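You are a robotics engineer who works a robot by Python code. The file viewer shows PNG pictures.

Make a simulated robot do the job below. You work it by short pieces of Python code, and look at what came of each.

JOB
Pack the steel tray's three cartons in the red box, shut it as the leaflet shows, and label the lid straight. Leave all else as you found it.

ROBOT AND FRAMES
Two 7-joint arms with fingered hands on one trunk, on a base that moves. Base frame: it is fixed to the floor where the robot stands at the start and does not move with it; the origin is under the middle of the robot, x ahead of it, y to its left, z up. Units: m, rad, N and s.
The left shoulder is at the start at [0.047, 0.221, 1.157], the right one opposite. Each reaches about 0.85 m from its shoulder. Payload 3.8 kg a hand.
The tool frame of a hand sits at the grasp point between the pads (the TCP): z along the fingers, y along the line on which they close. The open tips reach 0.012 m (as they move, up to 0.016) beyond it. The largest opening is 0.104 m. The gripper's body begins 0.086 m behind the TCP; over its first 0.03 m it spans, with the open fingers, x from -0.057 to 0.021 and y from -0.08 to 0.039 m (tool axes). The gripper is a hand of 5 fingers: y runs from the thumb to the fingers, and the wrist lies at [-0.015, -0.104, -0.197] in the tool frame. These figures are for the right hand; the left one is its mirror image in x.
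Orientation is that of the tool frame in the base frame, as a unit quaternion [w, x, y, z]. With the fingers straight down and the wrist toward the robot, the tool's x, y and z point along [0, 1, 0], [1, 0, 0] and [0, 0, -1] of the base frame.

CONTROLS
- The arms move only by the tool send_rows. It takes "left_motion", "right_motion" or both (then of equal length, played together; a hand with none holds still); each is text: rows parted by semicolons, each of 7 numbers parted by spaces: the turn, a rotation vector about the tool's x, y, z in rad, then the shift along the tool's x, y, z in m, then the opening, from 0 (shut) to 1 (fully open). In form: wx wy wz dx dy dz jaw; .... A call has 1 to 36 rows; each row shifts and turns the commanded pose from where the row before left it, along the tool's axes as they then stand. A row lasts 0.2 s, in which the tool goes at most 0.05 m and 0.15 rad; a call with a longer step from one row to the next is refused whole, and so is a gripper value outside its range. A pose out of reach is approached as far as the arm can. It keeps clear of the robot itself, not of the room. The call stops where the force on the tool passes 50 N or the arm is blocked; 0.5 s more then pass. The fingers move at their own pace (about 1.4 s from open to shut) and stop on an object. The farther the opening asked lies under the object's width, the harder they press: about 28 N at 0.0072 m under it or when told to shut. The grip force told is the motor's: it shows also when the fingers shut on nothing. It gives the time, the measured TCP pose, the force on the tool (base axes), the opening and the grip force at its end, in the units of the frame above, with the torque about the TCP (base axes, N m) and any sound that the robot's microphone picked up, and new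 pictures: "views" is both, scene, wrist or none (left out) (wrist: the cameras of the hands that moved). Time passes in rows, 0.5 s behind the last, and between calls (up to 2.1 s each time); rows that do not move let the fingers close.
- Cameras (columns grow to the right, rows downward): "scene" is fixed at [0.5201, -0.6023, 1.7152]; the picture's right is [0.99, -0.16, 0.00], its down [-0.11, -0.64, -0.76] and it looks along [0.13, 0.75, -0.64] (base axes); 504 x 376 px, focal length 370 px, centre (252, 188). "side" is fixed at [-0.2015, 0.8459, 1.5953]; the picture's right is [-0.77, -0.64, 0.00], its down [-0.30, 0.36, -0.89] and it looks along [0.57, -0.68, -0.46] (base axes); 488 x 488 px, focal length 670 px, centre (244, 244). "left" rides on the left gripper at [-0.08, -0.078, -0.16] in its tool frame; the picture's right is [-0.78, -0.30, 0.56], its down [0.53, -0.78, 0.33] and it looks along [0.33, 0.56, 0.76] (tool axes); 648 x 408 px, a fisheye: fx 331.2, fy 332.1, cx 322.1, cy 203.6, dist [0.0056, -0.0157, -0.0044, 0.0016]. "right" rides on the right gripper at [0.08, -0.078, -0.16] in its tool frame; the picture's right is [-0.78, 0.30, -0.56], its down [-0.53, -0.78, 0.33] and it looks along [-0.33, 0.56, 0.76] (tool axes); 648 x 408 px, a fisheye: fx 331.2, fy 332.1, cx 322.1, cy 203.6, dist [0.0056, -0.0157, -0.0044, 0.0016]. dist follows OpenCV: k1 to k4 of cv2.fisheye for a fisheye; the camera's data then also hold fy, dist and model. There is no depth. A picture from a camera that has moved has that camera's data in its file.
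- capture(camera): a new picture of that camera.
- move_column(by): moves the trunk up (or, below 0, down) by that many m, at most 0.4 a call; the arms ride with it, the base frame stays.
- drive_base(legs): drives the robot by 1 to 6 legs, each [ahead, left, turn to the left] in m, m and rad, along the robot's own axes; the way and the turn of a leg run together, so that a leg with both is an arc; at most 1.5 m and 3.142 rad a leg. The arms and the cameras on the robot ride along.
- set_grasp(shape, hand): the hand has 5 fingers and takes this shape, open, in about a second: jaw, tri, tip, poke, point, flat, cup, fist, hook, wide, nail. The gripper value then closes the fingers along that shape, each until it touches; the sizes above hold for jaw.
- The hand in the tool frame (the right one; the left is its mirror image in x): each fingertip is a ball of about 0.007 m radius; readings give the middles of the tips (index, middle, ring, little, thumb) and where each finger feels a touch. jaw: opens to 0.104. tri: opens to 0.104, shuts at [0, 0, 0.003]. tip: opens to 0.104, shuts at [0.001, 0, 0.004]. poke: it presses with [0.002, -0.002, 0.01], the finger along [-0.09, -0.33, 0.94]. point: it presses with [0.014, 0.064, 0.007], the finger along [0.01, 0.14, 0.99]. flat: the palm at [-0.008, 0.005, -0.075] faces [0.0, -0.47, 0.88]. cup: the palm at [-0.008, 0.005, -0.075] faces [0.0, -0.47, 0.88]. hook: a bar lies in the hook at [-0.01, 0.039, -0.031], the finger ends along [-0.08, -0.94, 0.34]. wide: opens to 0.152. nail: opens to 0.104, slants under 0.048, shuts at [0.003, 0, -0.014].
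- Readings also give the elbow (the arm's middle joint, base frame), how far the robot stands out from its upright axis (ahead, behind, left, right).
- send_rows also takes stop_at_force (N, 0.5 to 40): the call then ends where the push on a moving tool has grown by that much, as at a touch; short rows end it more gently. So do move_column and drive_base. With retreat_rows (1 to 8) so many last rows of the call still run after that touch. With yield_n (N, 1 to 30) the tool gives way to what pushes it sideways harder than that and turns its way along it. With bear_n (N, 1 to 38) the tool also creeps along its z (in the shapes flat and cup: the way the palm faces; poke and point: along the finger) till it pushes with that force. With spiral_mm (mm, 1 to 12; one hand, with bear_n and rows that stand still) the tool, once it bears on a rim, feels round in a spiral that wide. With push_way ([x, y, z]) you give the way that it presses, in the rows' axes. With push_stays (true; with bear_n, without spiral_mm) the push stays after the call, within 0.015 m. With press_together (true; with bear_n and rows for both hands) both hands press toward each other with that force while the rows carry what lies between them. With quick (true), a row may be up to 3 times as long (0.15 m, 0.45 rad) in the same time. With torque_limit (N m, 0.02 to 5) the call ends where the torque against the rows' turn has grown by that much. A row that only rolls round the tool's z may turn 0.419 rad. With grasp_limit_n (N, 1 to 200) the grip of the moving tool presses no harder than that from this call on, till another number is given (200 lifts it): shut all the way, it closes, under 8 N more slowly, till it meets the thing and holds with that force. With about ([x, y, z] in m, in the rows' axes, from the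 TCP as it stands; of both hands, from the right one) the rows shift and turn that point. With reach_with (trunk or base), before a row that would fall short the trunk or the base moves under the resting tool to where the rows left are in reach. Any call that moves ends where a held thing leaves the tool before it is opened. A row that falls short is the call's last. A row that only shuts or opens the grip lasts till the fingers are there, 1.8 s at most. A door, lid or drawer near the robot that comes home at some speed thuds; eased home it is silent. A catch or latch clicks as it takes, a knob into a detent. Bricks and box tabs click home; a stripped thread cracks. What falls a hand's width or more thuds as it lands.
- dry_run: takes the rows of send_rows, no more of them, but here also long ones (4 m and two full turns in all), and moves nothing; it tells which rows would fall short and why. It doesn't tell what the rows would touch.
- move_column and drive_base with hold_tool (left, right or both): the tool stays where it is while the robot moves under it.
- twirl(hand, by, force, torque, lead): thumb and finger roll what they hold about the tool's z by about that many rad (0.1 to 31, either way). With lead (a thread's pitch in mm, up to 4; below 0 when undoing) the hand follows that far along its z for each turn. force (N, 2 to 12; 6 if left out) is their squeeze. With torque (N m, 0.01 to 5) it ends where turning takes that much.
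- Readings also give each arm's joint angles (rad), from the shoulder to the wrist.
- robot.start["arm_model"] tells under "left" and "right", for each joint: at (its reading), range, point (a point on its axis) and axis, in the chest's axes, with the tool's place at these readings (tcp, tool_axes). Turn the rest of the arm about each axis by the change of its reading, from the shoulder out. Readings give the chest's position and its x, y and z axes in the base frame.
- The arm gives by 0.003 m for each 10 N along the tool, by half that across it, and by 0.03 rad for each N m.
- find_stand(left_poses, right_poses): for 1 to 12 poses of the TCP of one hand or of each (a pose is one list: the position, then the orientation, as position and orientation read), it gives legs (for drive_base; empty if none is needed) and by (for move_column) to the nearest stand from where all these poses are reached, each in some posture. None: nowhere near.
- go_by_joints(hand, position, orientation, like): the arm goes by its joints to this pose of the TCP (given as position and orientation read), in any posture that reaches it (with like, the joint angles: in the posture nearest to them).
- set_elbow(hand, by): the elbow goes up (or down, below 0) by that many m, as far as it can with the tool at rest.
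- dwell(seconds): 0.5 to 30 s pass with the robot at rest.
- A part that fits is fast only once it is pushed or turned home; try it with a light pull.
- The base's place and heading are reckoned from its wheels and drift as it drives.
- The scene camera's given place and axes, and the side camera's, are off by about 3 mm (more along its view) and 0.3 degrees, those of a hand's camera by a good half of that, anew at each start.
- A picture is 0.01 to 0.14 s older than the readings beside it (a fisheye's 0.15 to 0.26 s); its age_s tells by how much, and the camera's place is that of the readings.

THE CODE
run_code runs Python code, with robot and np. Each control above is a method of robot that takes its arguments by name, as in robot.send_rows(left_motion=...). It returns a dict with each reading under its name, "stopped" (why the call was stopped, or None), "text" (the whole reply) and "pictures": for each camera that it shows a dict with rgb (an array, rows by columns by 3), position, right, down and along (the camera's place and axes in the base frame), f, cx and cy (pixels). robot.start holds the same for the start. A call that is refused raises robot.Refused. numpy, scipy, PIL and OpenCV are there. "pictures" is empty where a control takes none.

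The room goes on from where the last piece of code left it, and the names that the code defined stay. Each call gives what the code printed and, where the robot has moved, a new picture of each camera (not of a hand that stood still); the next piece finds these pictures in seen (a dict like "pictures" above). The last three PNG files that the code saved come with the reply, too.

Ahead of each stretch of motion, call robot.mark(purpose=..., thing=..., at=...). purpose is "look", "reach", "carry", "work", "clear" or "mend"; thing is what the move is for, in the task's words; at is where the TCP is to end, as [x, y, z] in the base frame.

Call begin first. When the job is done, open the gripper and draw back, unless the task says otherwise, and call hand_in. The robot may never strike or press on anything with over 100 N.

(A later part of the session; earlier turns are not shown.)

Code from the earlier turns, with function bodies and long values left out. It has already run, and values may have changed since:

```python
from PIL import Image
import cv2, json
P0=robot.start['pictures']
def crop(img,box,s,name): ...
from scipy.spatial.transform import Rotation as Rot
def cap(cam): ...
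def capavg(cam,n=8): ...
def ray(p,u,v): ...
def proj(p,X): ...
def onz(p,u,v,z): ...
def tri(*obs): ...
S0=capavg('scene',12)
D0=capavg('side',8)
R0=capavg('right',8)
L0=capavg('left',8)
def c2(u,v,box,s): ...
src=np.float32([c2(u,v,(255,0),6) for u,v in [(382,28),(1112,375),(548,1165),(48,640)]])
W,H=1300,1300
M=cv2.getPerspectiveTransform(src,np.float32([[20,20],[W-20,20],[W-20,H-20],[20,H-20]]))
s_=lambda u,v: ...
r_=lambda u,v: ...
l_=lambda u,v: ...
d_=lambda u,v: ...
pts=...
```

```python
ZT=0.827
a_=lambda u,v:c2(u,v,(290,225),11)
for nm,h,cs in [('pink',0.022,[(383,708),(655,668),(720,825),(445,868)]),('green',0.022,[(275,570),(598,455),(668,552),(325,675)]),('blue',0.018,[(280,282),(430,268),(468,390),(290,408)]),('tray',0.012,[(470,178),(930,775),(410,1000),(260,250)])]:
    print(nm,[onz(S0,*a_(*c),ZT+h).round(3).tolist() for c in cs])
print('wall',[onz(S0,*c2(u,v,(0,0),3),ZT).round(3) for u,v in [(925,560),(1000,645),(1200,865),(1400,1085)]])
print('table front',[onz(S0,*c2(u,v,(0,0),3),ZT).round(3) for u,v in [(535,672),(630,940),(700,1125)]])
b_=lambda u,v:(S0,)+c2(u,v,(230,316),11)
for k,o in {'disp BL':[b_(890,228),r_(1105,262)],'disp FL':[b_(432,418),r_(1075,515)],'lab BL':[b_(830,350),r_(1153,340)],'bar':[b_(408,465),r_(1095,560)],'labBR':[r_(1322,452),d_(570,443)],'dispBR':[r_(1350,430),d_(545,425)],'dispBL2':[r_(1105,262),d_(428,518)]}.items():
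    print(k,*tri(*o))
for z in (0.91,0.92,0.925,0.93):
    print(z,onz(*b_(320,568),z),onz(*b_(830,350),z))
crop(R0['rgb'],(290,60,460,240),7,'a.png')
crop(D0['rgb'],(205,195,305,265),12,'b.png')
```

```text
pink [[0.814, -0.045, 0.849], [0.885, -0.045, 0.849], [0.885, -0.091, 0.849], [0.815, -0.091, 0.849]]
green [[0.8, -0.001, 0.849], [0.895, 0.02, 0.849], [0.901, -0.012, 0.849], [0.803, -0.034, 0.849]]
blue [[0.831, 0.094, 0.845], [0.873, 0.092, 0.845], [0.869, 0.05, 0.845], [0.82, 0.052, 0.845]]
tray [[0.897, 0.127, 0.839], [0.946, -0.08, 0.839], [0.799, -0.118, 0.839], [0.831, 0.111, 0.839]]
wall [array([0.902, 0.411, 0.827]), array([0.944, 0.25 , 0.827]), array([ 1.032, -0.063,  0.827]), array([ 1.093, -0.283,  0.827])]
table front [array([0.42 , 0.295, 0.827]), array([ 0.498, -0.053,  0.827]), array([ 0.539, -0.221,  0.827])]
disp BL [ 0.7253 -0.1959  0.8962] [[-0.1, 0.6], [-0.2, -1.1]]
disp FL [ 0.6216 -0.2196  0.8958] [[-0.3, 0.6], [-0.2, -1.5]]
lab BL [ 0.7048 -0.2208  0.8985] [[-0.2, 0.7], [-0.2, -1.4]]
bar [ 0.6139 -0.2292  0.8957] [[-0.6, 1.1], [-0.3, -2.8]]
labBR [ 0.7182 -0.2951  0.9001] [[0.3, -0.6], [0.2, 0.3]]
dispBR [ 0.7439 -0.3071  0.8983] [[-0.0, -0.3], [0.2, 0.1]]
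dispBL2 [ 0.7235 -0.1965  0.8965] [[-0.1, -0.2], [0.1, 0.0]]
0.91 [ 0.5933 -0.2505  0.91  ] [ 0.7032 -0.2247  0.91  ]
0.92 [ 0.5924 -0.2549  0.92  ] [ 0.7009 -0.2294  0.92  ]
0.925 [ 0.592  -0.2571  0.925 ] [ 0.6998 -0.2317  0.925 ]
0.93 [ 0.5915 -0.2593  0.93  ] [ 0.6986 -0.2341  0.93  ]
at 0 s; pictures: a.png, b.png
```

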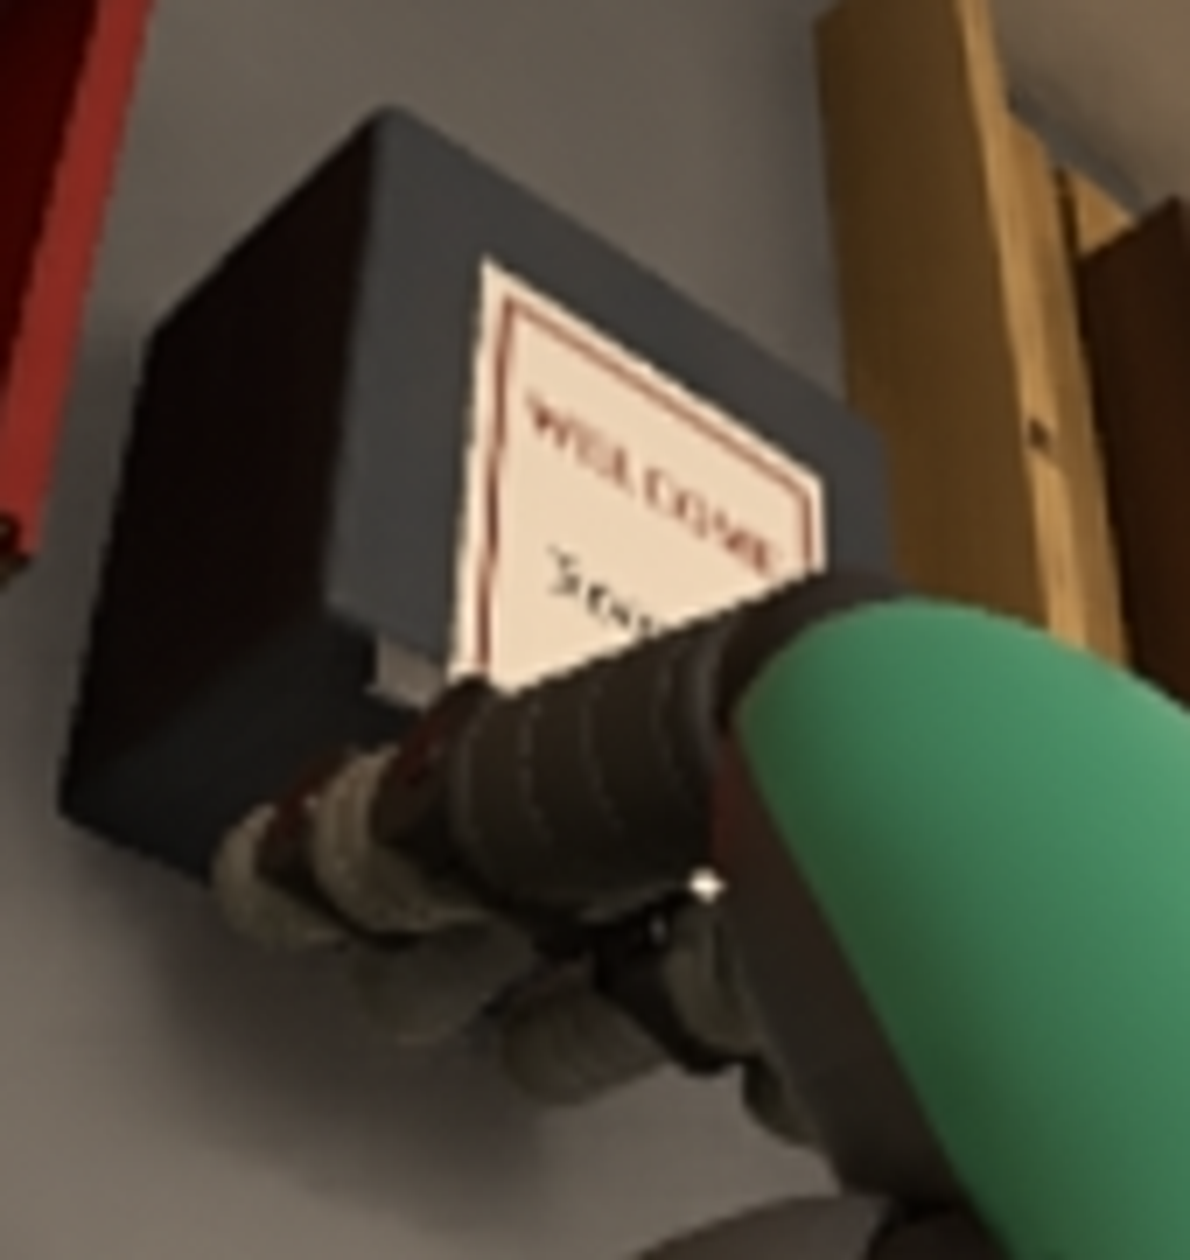

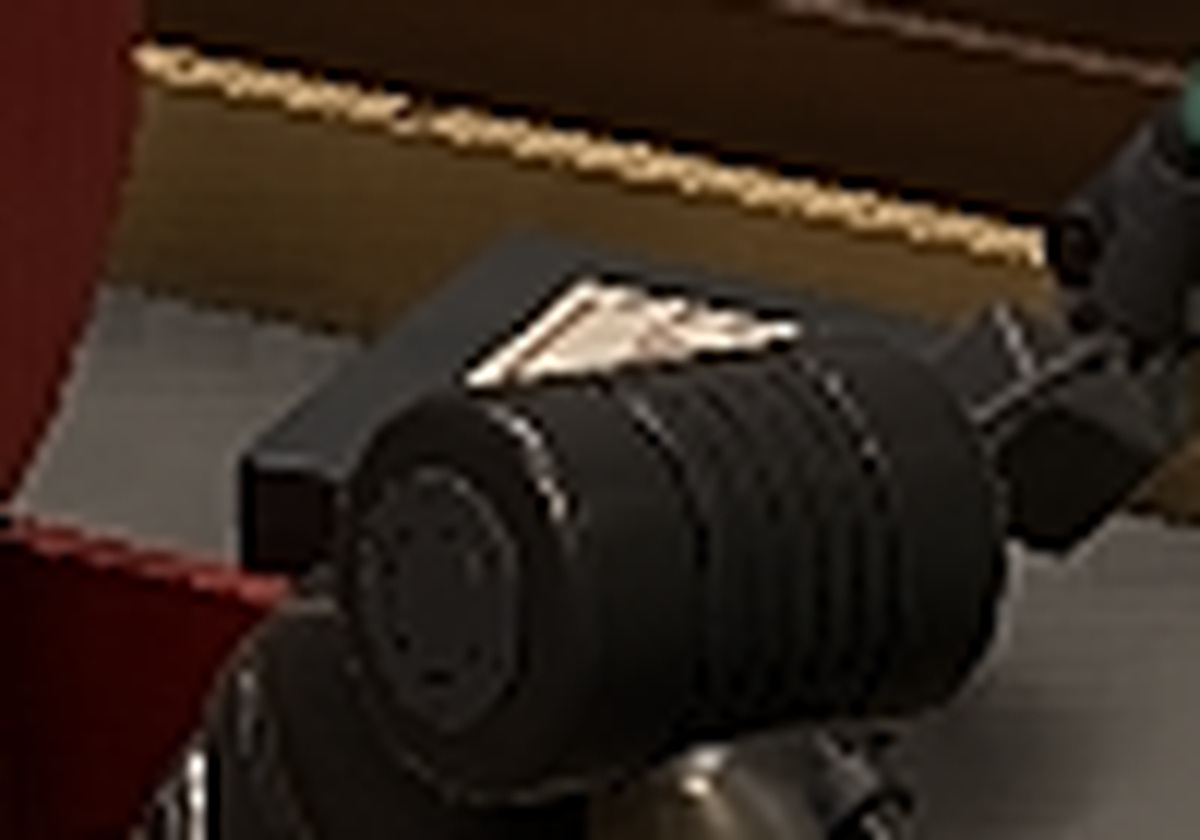

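```python
TH=np.radians(13.5); O=np.array([0.640,-0.051,0.])
U=np.array([np.cos(TH),np.sin(TH),0]); V=np.array([-np.sin(TH),np.cos(TH),0]); Z=np.array([0,0,1.])
RB=np.stack([U,V,Z],1)
def W(u,v,z): return O+u*U+v*V+z*Z
def B(X): return (np.asarray(X)-O)@RB
def q2R(q): return Rot.from_quat([q[1],q[2],q[3],q[0]]).as_matrix()
def R2q(R):
    q=Rot.from_matrix(R).as_quat(); return [float(q[3]),float(q[0]),float(q[1]),float(q[2])]
def rv(a): return Rot.from_rotvec(np.asarray(a,float)).as_matrix()
RD=np.array([[0,1,0],[1,0,0],[0,0,-1.]]).T
def onplane(p,u,v,n,X0):
    d=ray(p,u,v); o=np.array(p['position']); return o+d*((X0-o)@n)/(d@n)
c3=lambda u,v:c2(u,v,(0,0),3)
print('wall',[B(onz(S0,*c3(u,v),ZT)).round(3) for u,v in [(925,560),(1000,645),(1200,865),(1400,1085)]])
print('table front',[B(onz(S0,*c3(u,v),ZT)).round(3) for u,v in [(535,672),(630,940),(700,1125)]])
for nm,(u,v) in {'shelf R wall':(1270,528),'shelf L wall?':(1175,458),'leaf TR':(1320,188),'leaf TL':(957,15),'sample TL':(1315,622),'sample BL':(1232,812),'sample BR':(1402,995)}.items():
    print(nm,B(onplane(S0,*c3(u,v),U,W(0.376,0,0))))
zs=onplane(S0,*c3(1270,528),U,W(0.376,0,0))[2]
print('shelf front R',B(onz(S0,*c3(1045,598),zs)),'front L',B(onz(S0,*c3(790,325),zs)))
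print('shoulder',B([0.047,-0.221,1.157]),B([0,0,0]))
for z in (0.2,0.3,0.4): print(z,onz(R0,60,345,z),onz(R0,110,395,z),onz(L0,640,315,z),onz(L0,560,360,z),onz(L0,500,400,z))
for yaw in (0,45,90):
  for c in [(0.2,-0.0655),(0.226,0.072)]:
    R=rv([0,0,TH+np.radians(yaw)])@RD
    r=robot.find_stand(right_poses=[list(W(*c,0.84))+R2q(R)])
    print(yaw,c,r['text'])
```

```text
wall [array([0.362, 0.388, 0.827]), array([0.366, 0.222, 0.827]), array([ 0.378, -0.104,  0.827]), array([ 0.387, -0.331,  0.827])]
table front [array([-0.134,  0.387,  0.827]), array([-0.139,  0.031,  0.827]), array([-0.138, -0.142,  0.827])]
shelf R wall [ 0.376  -0.047   1.1893]
shelf L wall? [0.376  0.0621 1.1846]
leaf TR [0.376  0.0087 1.4334]
leaf TL [0.376  0.4702 1.4338]
sample TL [ 0.376  -0.1117  1.1468]
sample BL [ 0.376  -0.1127  0.9192]
sample BR [ 0.376  -0.2991  0.9204]
shelf front R [ 0.1719 -0.0474  1.1893] front L [0.1714 0.3908 1.1893]
shoulder [-0.6163 -0.0269  1.157 ] [-0.6104  0.199   0.    ]
0.2 [ 0.263  -0.0132  0.2   ] [ 0.2143 -0.1808  0.2   ] [ 0.1833 -0.2217  0.2   ] [0.2146 0.0275 0.2   ] [0.1958 0.21   0.2   ]
0.3 [ 0.2785 -0.0267  0.3   ] [ 0.2352 -0.1758  0.3   ] [ 0.202 -0.189  0.3  ] [0.2299 0.0329 0.3   ] [0.2132 0.1954 0.3   ]
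0.4 [ 0.2941 -0.0402  0.4   ] [ 0.2561 -0.1708  0.4   ] [ 0.2208 -0.1564  0.4   ] [0.2452 0.0383 0.4   ] [0.2305 0.1808 0.4   ]
0 (0.2, -0.0655) legs: [[0.15, 0.0, 0.0]]
by: -0.2
0 (0.226, 0.072) legs: [[0.225, 0.0, 0.0]]
by: -0.1
45 (0.2, -0.0655) legs: [[0.225, 0.0, 0.0]]
by: -0.1
45 (0.226, 0.072) legs: [[0.225, 0.0, 0.0]]
by: -0.2
90 (0.2, -0.0655) legs: [[0.225, 0.0, 0.0], [0.0, 0.0, 0.262]]
by: -0.2
90 (0.226, 0.072) legs: [[0.225, 0.0, 0.0], [0.0, 0.0, 0.524]]
by: -0.1
at 0 s; pictures: scene, side
```

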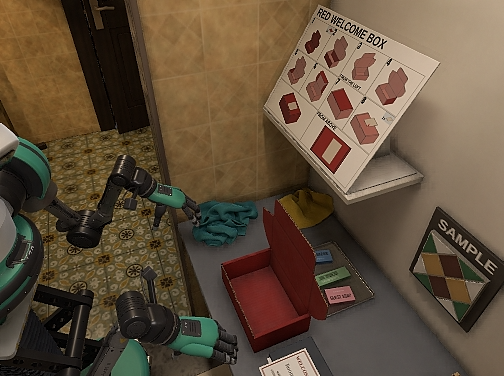

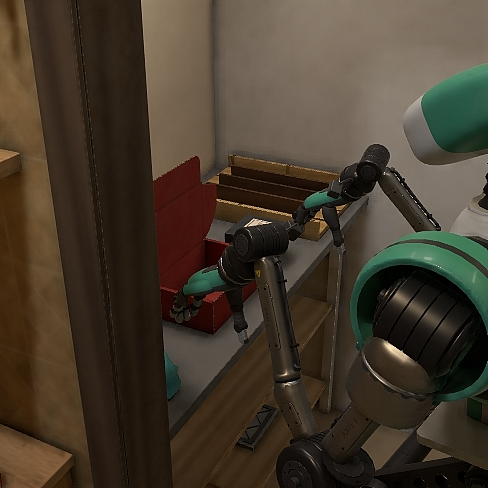

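```python
print('table R front',B(onz(D0,*c2(1140,335,(140,130),5),ZT)),'R back',B(onz(D0,*c2(378,195,(140,130),5),ZT)))
print('rack front-left bottom',B(onz(D0,*c2(888,553,(140,130),5),ZT)))
print('rack top',B(onplane(D0,*c2(895,452,(140,130),5),V,onz(D0,*c2(888,553,(140,130),5),ZT))))
print('rack back-left bottom',B(onz(R0,*c2(1320,222,(30,0),3.5),ZT)))
print('leg foot',B(onz(D0,325,410,0.0)),B(onz(D0,333,412,0.1)))
Image.fromarray(np.clip(D0['rgb']*1.6,0,255).astype(np.uint8)).resize((1220,1220),Image.LANCZOS).save('a.png')
Image.fromarray(np.clip(R0['rgb']*1.6,0,255).astype(np.uint8)).resize((1458,918),Image.LANCZOS).save('b.png')
Image.fromarray(np.clip(L0['rgb']*1.6,0,255).astype(np.uint8)).resize((1458,918),Image.LANCZOS).save('c.png')
st=robot.start
p=np.array(st['right_position']); 
for dx in (0.2,0.25,0.3,0.35,0.4,0.45):
  for dz in (0.1,):
    r=robot.dry_run(right_motion=f"0 0 0 0 {dx} {dz} 1")
    print(dx,dz,r['text'])
```

```text
table R front [-0.1442 -0.6711  0.827 ] R back [ 0.3527 -0.672   0.827 ]
rack front-left bottom [-0.112  -0.3507  0.827 ]
rack top [-0.1126 -0.3507  0.8831]
rack back-left bottom [ 0.3009 -0.3502  0.827 ]
leg foot [-0.0625 -0.6749  0.    ] [-0.1234 -0.5681  0.1   ]
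0.2 0.1 every row is in reach
right fingertips at the last pose, as now bent (base frame): [[0.738, -0.209, 0.842], [0.739, -0.226, 0.841], [0.739, -0.243, 0.845], [0.737, -0.258, 0.864], [0.621, -0.215, 0.843]]
0.25 0.1 every row is in reach
right fingertips at the last pose, as now bent (base frame): [[0.788, -0.209, 0.842], [0.789, -0.226, 0.841], [0.789, -0.243, 0.845], [0.787, -0.258, 0.864], [0.671, -0.215, 0.843]]
0.3 0.1 right hand would fall short: row 1 (row 1: the arm is stretched; short by 0.016 m and 0.0 rad; the last pose is in reach with the trunk moved by -0.15 m; with reach_with the robot looks for a place from which the rows are in reach)
right fingertips at the last pose, as now bent (base frame): [[0.838, -0.209, 0.842], [0.839, -0.226, 0.841], [0.839, -0.243, 0.845], [0.837, -0.258, 0.864], [0.721, -0.215, 0.843]]
0.35 0.1 right hand would fall short: row 1 (row 1: the arm is stretched; short by 0.066 m and 0.0 rad; the last pose is in reach with the trunk moved by -0.15 m; with reach_with the robot looks for a place from which the rows are in reach)
right fingertips at the last pose, as now bent (base frame): [[0.888, -0.209, 0.842], [0.889, -0.226, 0.841], [0.889, -0.243, 0.845], [0.887, -0.258, 0.864], [0.771, -0.215, 0.843]]
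0.4 0.1 right hand would fall short: row 1 (row 1: the arm is stretched; short by 0.116 m and 0.0 rad; no clear posture reaches the last pose from here; it does with the base 0.1 m ahead and 0.0 to the left and the trunk moved by -0.15; with reach_with the robot looks for a place from which the rows are in reach)
right fingertips at the last pose, as now bent (base frame): [[0.938, -0.209, 0.842], [0.939, -0.226, 0.841], [0.939, -0.243, 0.845], [0.937, -0.258, 0.864], [0.821, -0.215, 0.843]]
0.45 0.1 right hand would fall short: row 1 (row 1: the arm is stretched; short by 0.165 m and 0.0 rad; no clear posture reaches the last pose from here; it does with the base 0.2 m ahead and 0.0 to the left and the trunk moved by -0.15; with reach_with the robot looks for a place from which the rows are in reach)
right fingertips at the last pose, as now bent (base frame): [[0.988, -0.209, 0.842], [0.989, -0.226, 0.841], [0.989, -0.243, 0.845], [0.987, -0.258, 0.864], [0.871, -0.215, 0.843]]
at 0 s; pictures: scene, side, a.png, b.png, c.png
```

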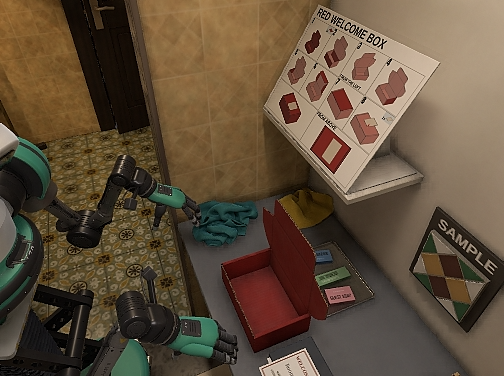

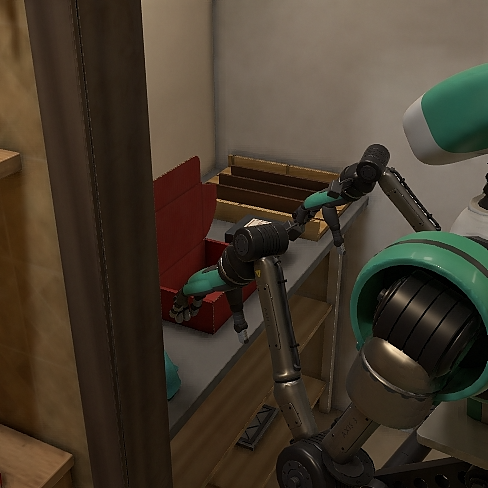

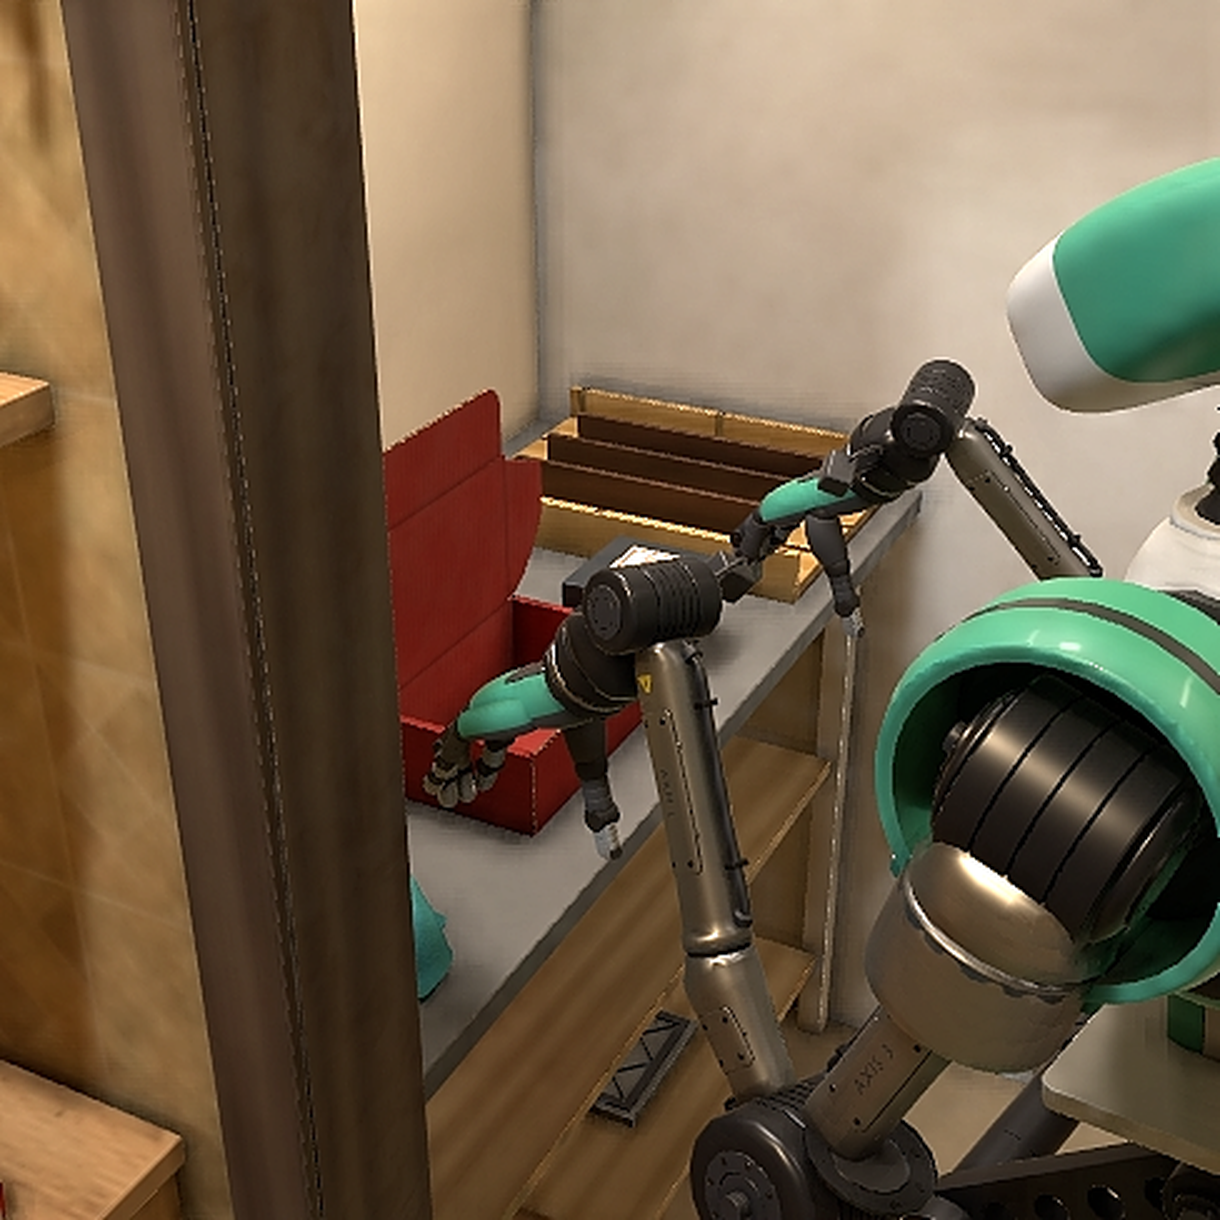

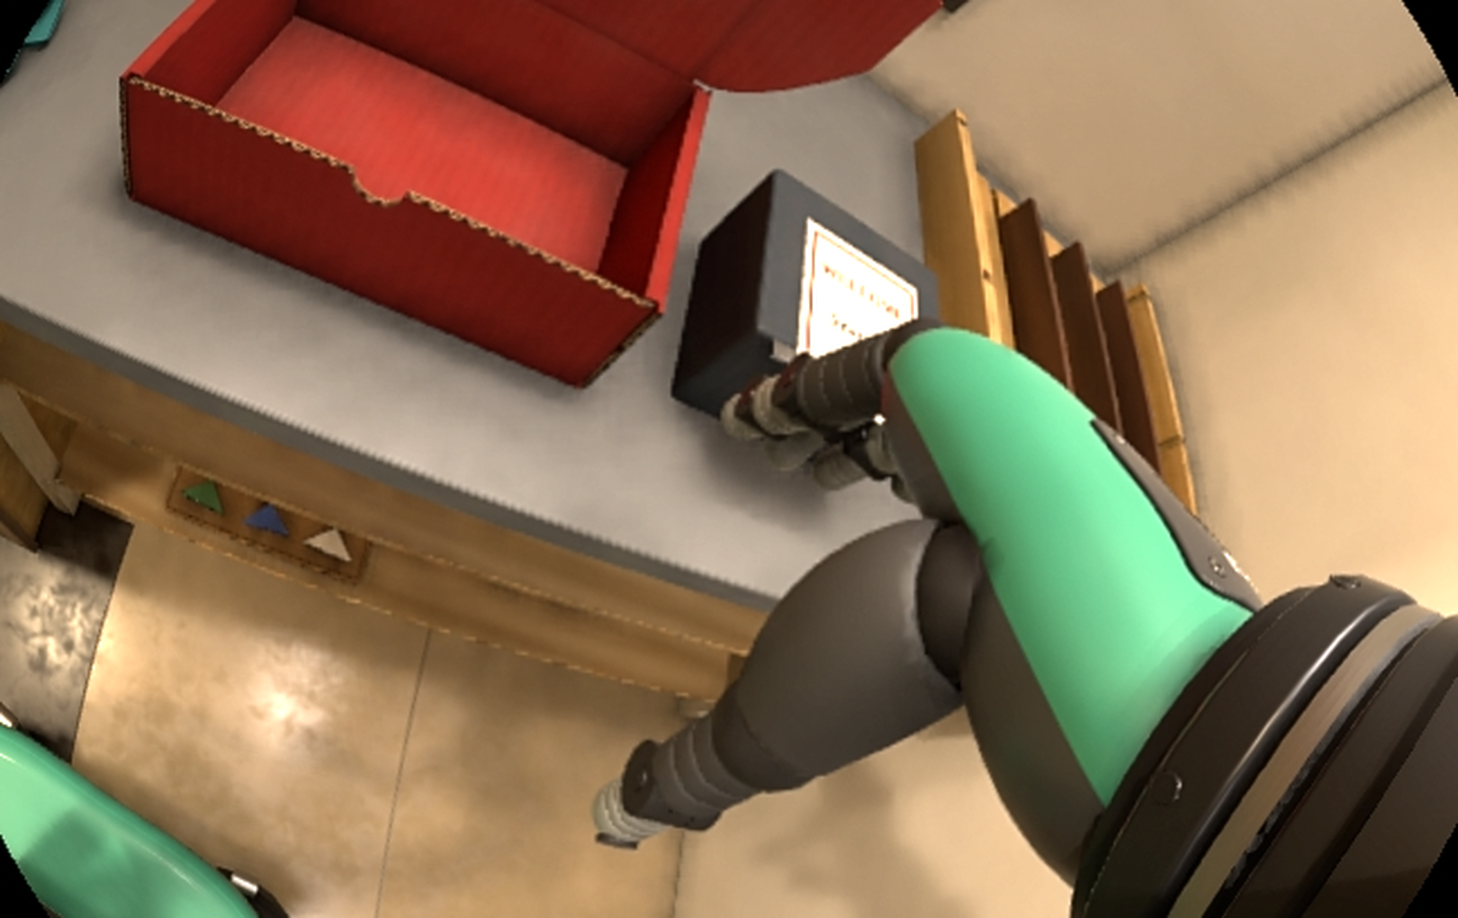

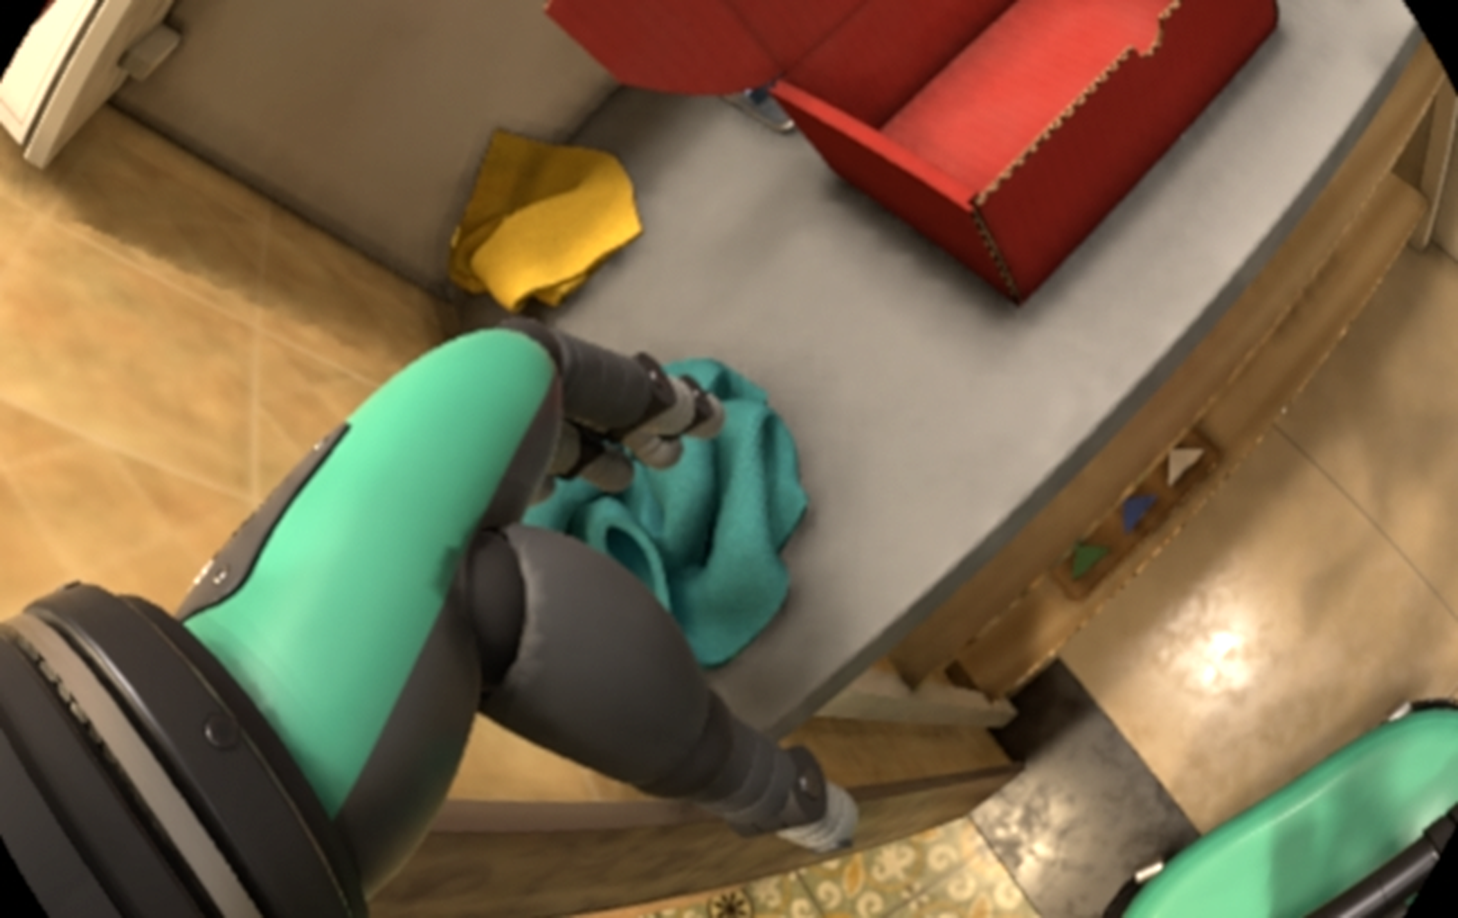

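```python
import re,time
def probe(dx,dz):
    t=robot.dry_run(right_motion=f"0 0 0 0 {dx} {dz} 1")['text']
    if t.startswith('every row'): return 0.0
    m=re.search(r'last pose is in reach with the trunk moved by (-?[\d.]+) m',t)
    if m: return float(m.group(1))
    if 'another posture' in t and 'no clear' not in t: return 'post'
    return None
t0=time.time()
for dz in (-0.3,-0.15,0.0,0.1,0.25,0.4):
    out=[]
    for dx in np.arange(0.2,0.44,0.02):
        out.append((round(dx,2),probe(round(dx,3),dz)))
    print(dz,out,round(time.time()-t0))
```

```text
-0.3 [(np.float64(0.2), 0.0), (np.float64(0.22), 0.0), (np.float64(0.24), 0.1), (np.float64(0.26), None), (np.float64(0.28), None), (np.float64(0.3), None), (np.float64(0.32), None), (np.float64(0.34), None), (np.float64(0.36), None), (np.float64(0.38), None), (np.float64(0.4), None), (np.float64(0.42), None)] 6
-0.15 [(np.float64(0.2), 0.0), (np.float64(0.22), 0.0), (np.float64(0.24), 0.0), (np.float64(0.26), 0.0), (np.float64(0.28), 0.0), (np.float64(0.3), None), (np.float64(0.32), None), (np.float64(0.34), None), (np.float64(0.36), None), (np.float64(0.38), None), (np.float64(0.4), None), (np.float64(0.42), None)] 12
0.0 [(np.float64(0.2), 0.0), (np.float64(0.22), 0.0), (np.float64(0.24), 0.0), (np.float64(0.26), 0.0), (np.float64(0.28), 0.0), (np.float64(0.3), -0.05), (np.float64(0.32), -0.1), (np.float64(0.34), -0.2), (np.float64(0.36), None), (np.float64(0.38), None), (np.float64(0.4), None), (np.float64(0.42), None)] 16
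0.1 [(np.float64(0.2), 0.0), (np.float64(0.22), 0.0), (np.float64(0.24), 0.0), (np.float64(0.26), 0.0), (np.float64(0.28), 0.0), (np.float64(0.3), -0.15), (np.float64(0.32), -0.2), (np.float64(0.34), -0.15), (np.float64(0.36), -0.2), (np.float64(0.38), None), (np.float64(0.4), None), (np.float64(0.42), None)] 21
0.25 [(np.float64(0.2), 0.0), (np.float64(0.22), 0.0), (np.float64(0.24), -0.1), (np.float64(0.26), -0.1), (np.float64(0.28), -0.15), (np.float64(0.3), -0.15), (np.float64(0.32), -0.2), (np.float64(0.34), -0.15), (np.float64(0.36), -0.2), (np.float64(0.38), -0.2), (np.float64(0.4), None), (np.float64(0.42), None)] 26
0.4 [(np.float64(0.2), -0.1), (np.float64(0.22), -0.15), (np.float64(0.24), -0.15), (np.float64(0.26), -0.15), (np.float64(0.28), -0.2), (np.float64(0.3), -0.2), (np.float64(0.32), -0.2), (np.float64(0.34), -0.2), (np.float64(0.36), None), (np.float64(0.38), None), (np.float64(0.4), None), (np.float64(0.42), None)] 34
at 0 s; pictures: scene, side
```

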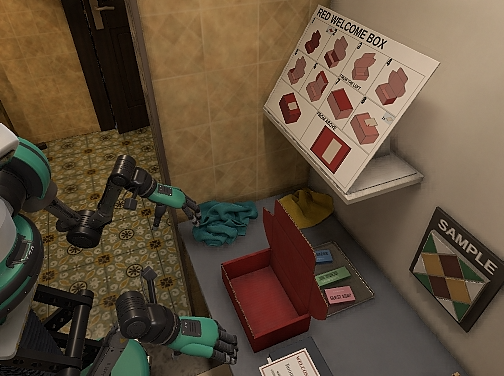

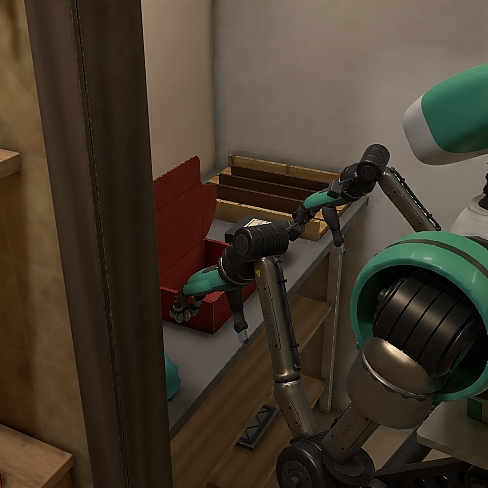

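```python
k=lambda p,u,v:(p,)+c2(u,v,(0,0),2.25)
print(tri(k(L0,1150,868),k(R0,5,715)))
print(tri(k(L0,1400,712),k(R0,240,885)))
for z in (0.15,0.25,0.35):
    print(z,[onz(*k(L0,u,v),z).round(3)[:2].tolist() for u,v in [(1125,915),(1200,838),(1300,768),(1420,703),(1455,705)]],[onz(*k(R0,u,v),z).round(3)[:2].tolist() for u,v in [(0,728),(100,785),(200,865),(258,915)]])
print('lower shelf edge', [B(onz(*k(R0,u,v),z)).round(3) for z in (0.15,0.2,0.25) for u,v in [(200,545),(600,680)]])
crop(np.clip(S0['rgb']*1.8,0,255).astype(np.uint8),(0,130,260,376),5,'a.png')
AM=robot.start['arm_model']
def fk(hand,q,cp,cR):
    m=AM[hand]; T=np.eye(3); t=np.zeros(3); pts=[]; axs=[]
    for i in range(7):
        a=np.array(m['axis'][i]); a=a/np.linalg.norm(a); p=np.array(m['point'][i])
        pts.append(cp+cR@(T@p+t)); axs.append(cR@T@a)
        Ri=rv(a*(q[i]-m['at'][i])); t=T@(p-Ri@p)+t; T=T@Ri
    P=cp+cR@(T@np.array(m['tcp'])+t); R=cR@T@np.array(m['tool_axes']).T
    return P,R,np.array(pts),np.array(axs)
cp0=np.array(st['chest position']); cR0=np.array(st['chest axes']).T
for h in ('left','right'):
    P,R,pts,axs=fk(h,st[h+'_joint angles'],cp0,cR0); print(P,st[h+'_position'],pts[3],st[h+'_elbow']); print(R)
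```

```text
(array([0.2161, 0.1738, 0.1683]), [[-0.4, -0.2], [0.1, 0.6]])
(array([ 0.2156, -0.1706,  0.205 ]), [[-0.0, 0.2], [0.1, -0.0]])
0.15 [[0.17, 0.225], [0.216, 0.105], [0.226, -0.04], [0.2, -0.215], [0.165, -0.259]] [[0.195, 0.18], [0.219, 0.03], [0.201, -0.119], [0.179, -0.206]]
0.25 [[0.189, 0.209], [0.231, 0.102], [0.24, -0.028], [0.216, -0.185], [0.185, -0.224]] [[0.217, 0.147], [0.238, 0.013], [0.222, -0.121], [0.202, -0.198]]
0.35 [[0.208, 0.194], [0.245, 0.099], [0.253, -0.016], [0.232, -0.155], [0.204, -0.189]] [[0.239, 0.114], [0.258, -0.004], [0.243, -0.123], [0.226, -0.191]]
lower shelf edge [array([-0.066,  0.125,  0.15 ]), array([-0.078, -0.439,  0.15 ]), array([-0.076,  0.117,  0.2  ]), array([-0.087, -0.417,  0.2  ]), array([-0.086,  0.109,  0.25 ]), array([-0.096, -0.396,  0.25 ])]
[0.4322 0.1569 0.9542] [0.4319, 0.1566, 0.9517] [0.1524 0.2552 0.8856] [0.1524, 0.257, 0.885]
[[-0.0003  1.     -0.0004]
 [ 1.      0.0003  0.0001]
 [ 0.0001 -0.0004 -1.    ]]
[ 0.4807 -0.2159  0.9456] [0.4801, -0.214, 0.9448] [ 0.1644 -0.3292  0.9106] [0.1618, -0.3285, 0.9093]
[[ 0.0008  1.     -0.0002]
 [ 1.     -0.0008  0.0008]
 [ 0.0008 -0.0002 -1.    ]]
at 0 s; pictures: a.png
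```

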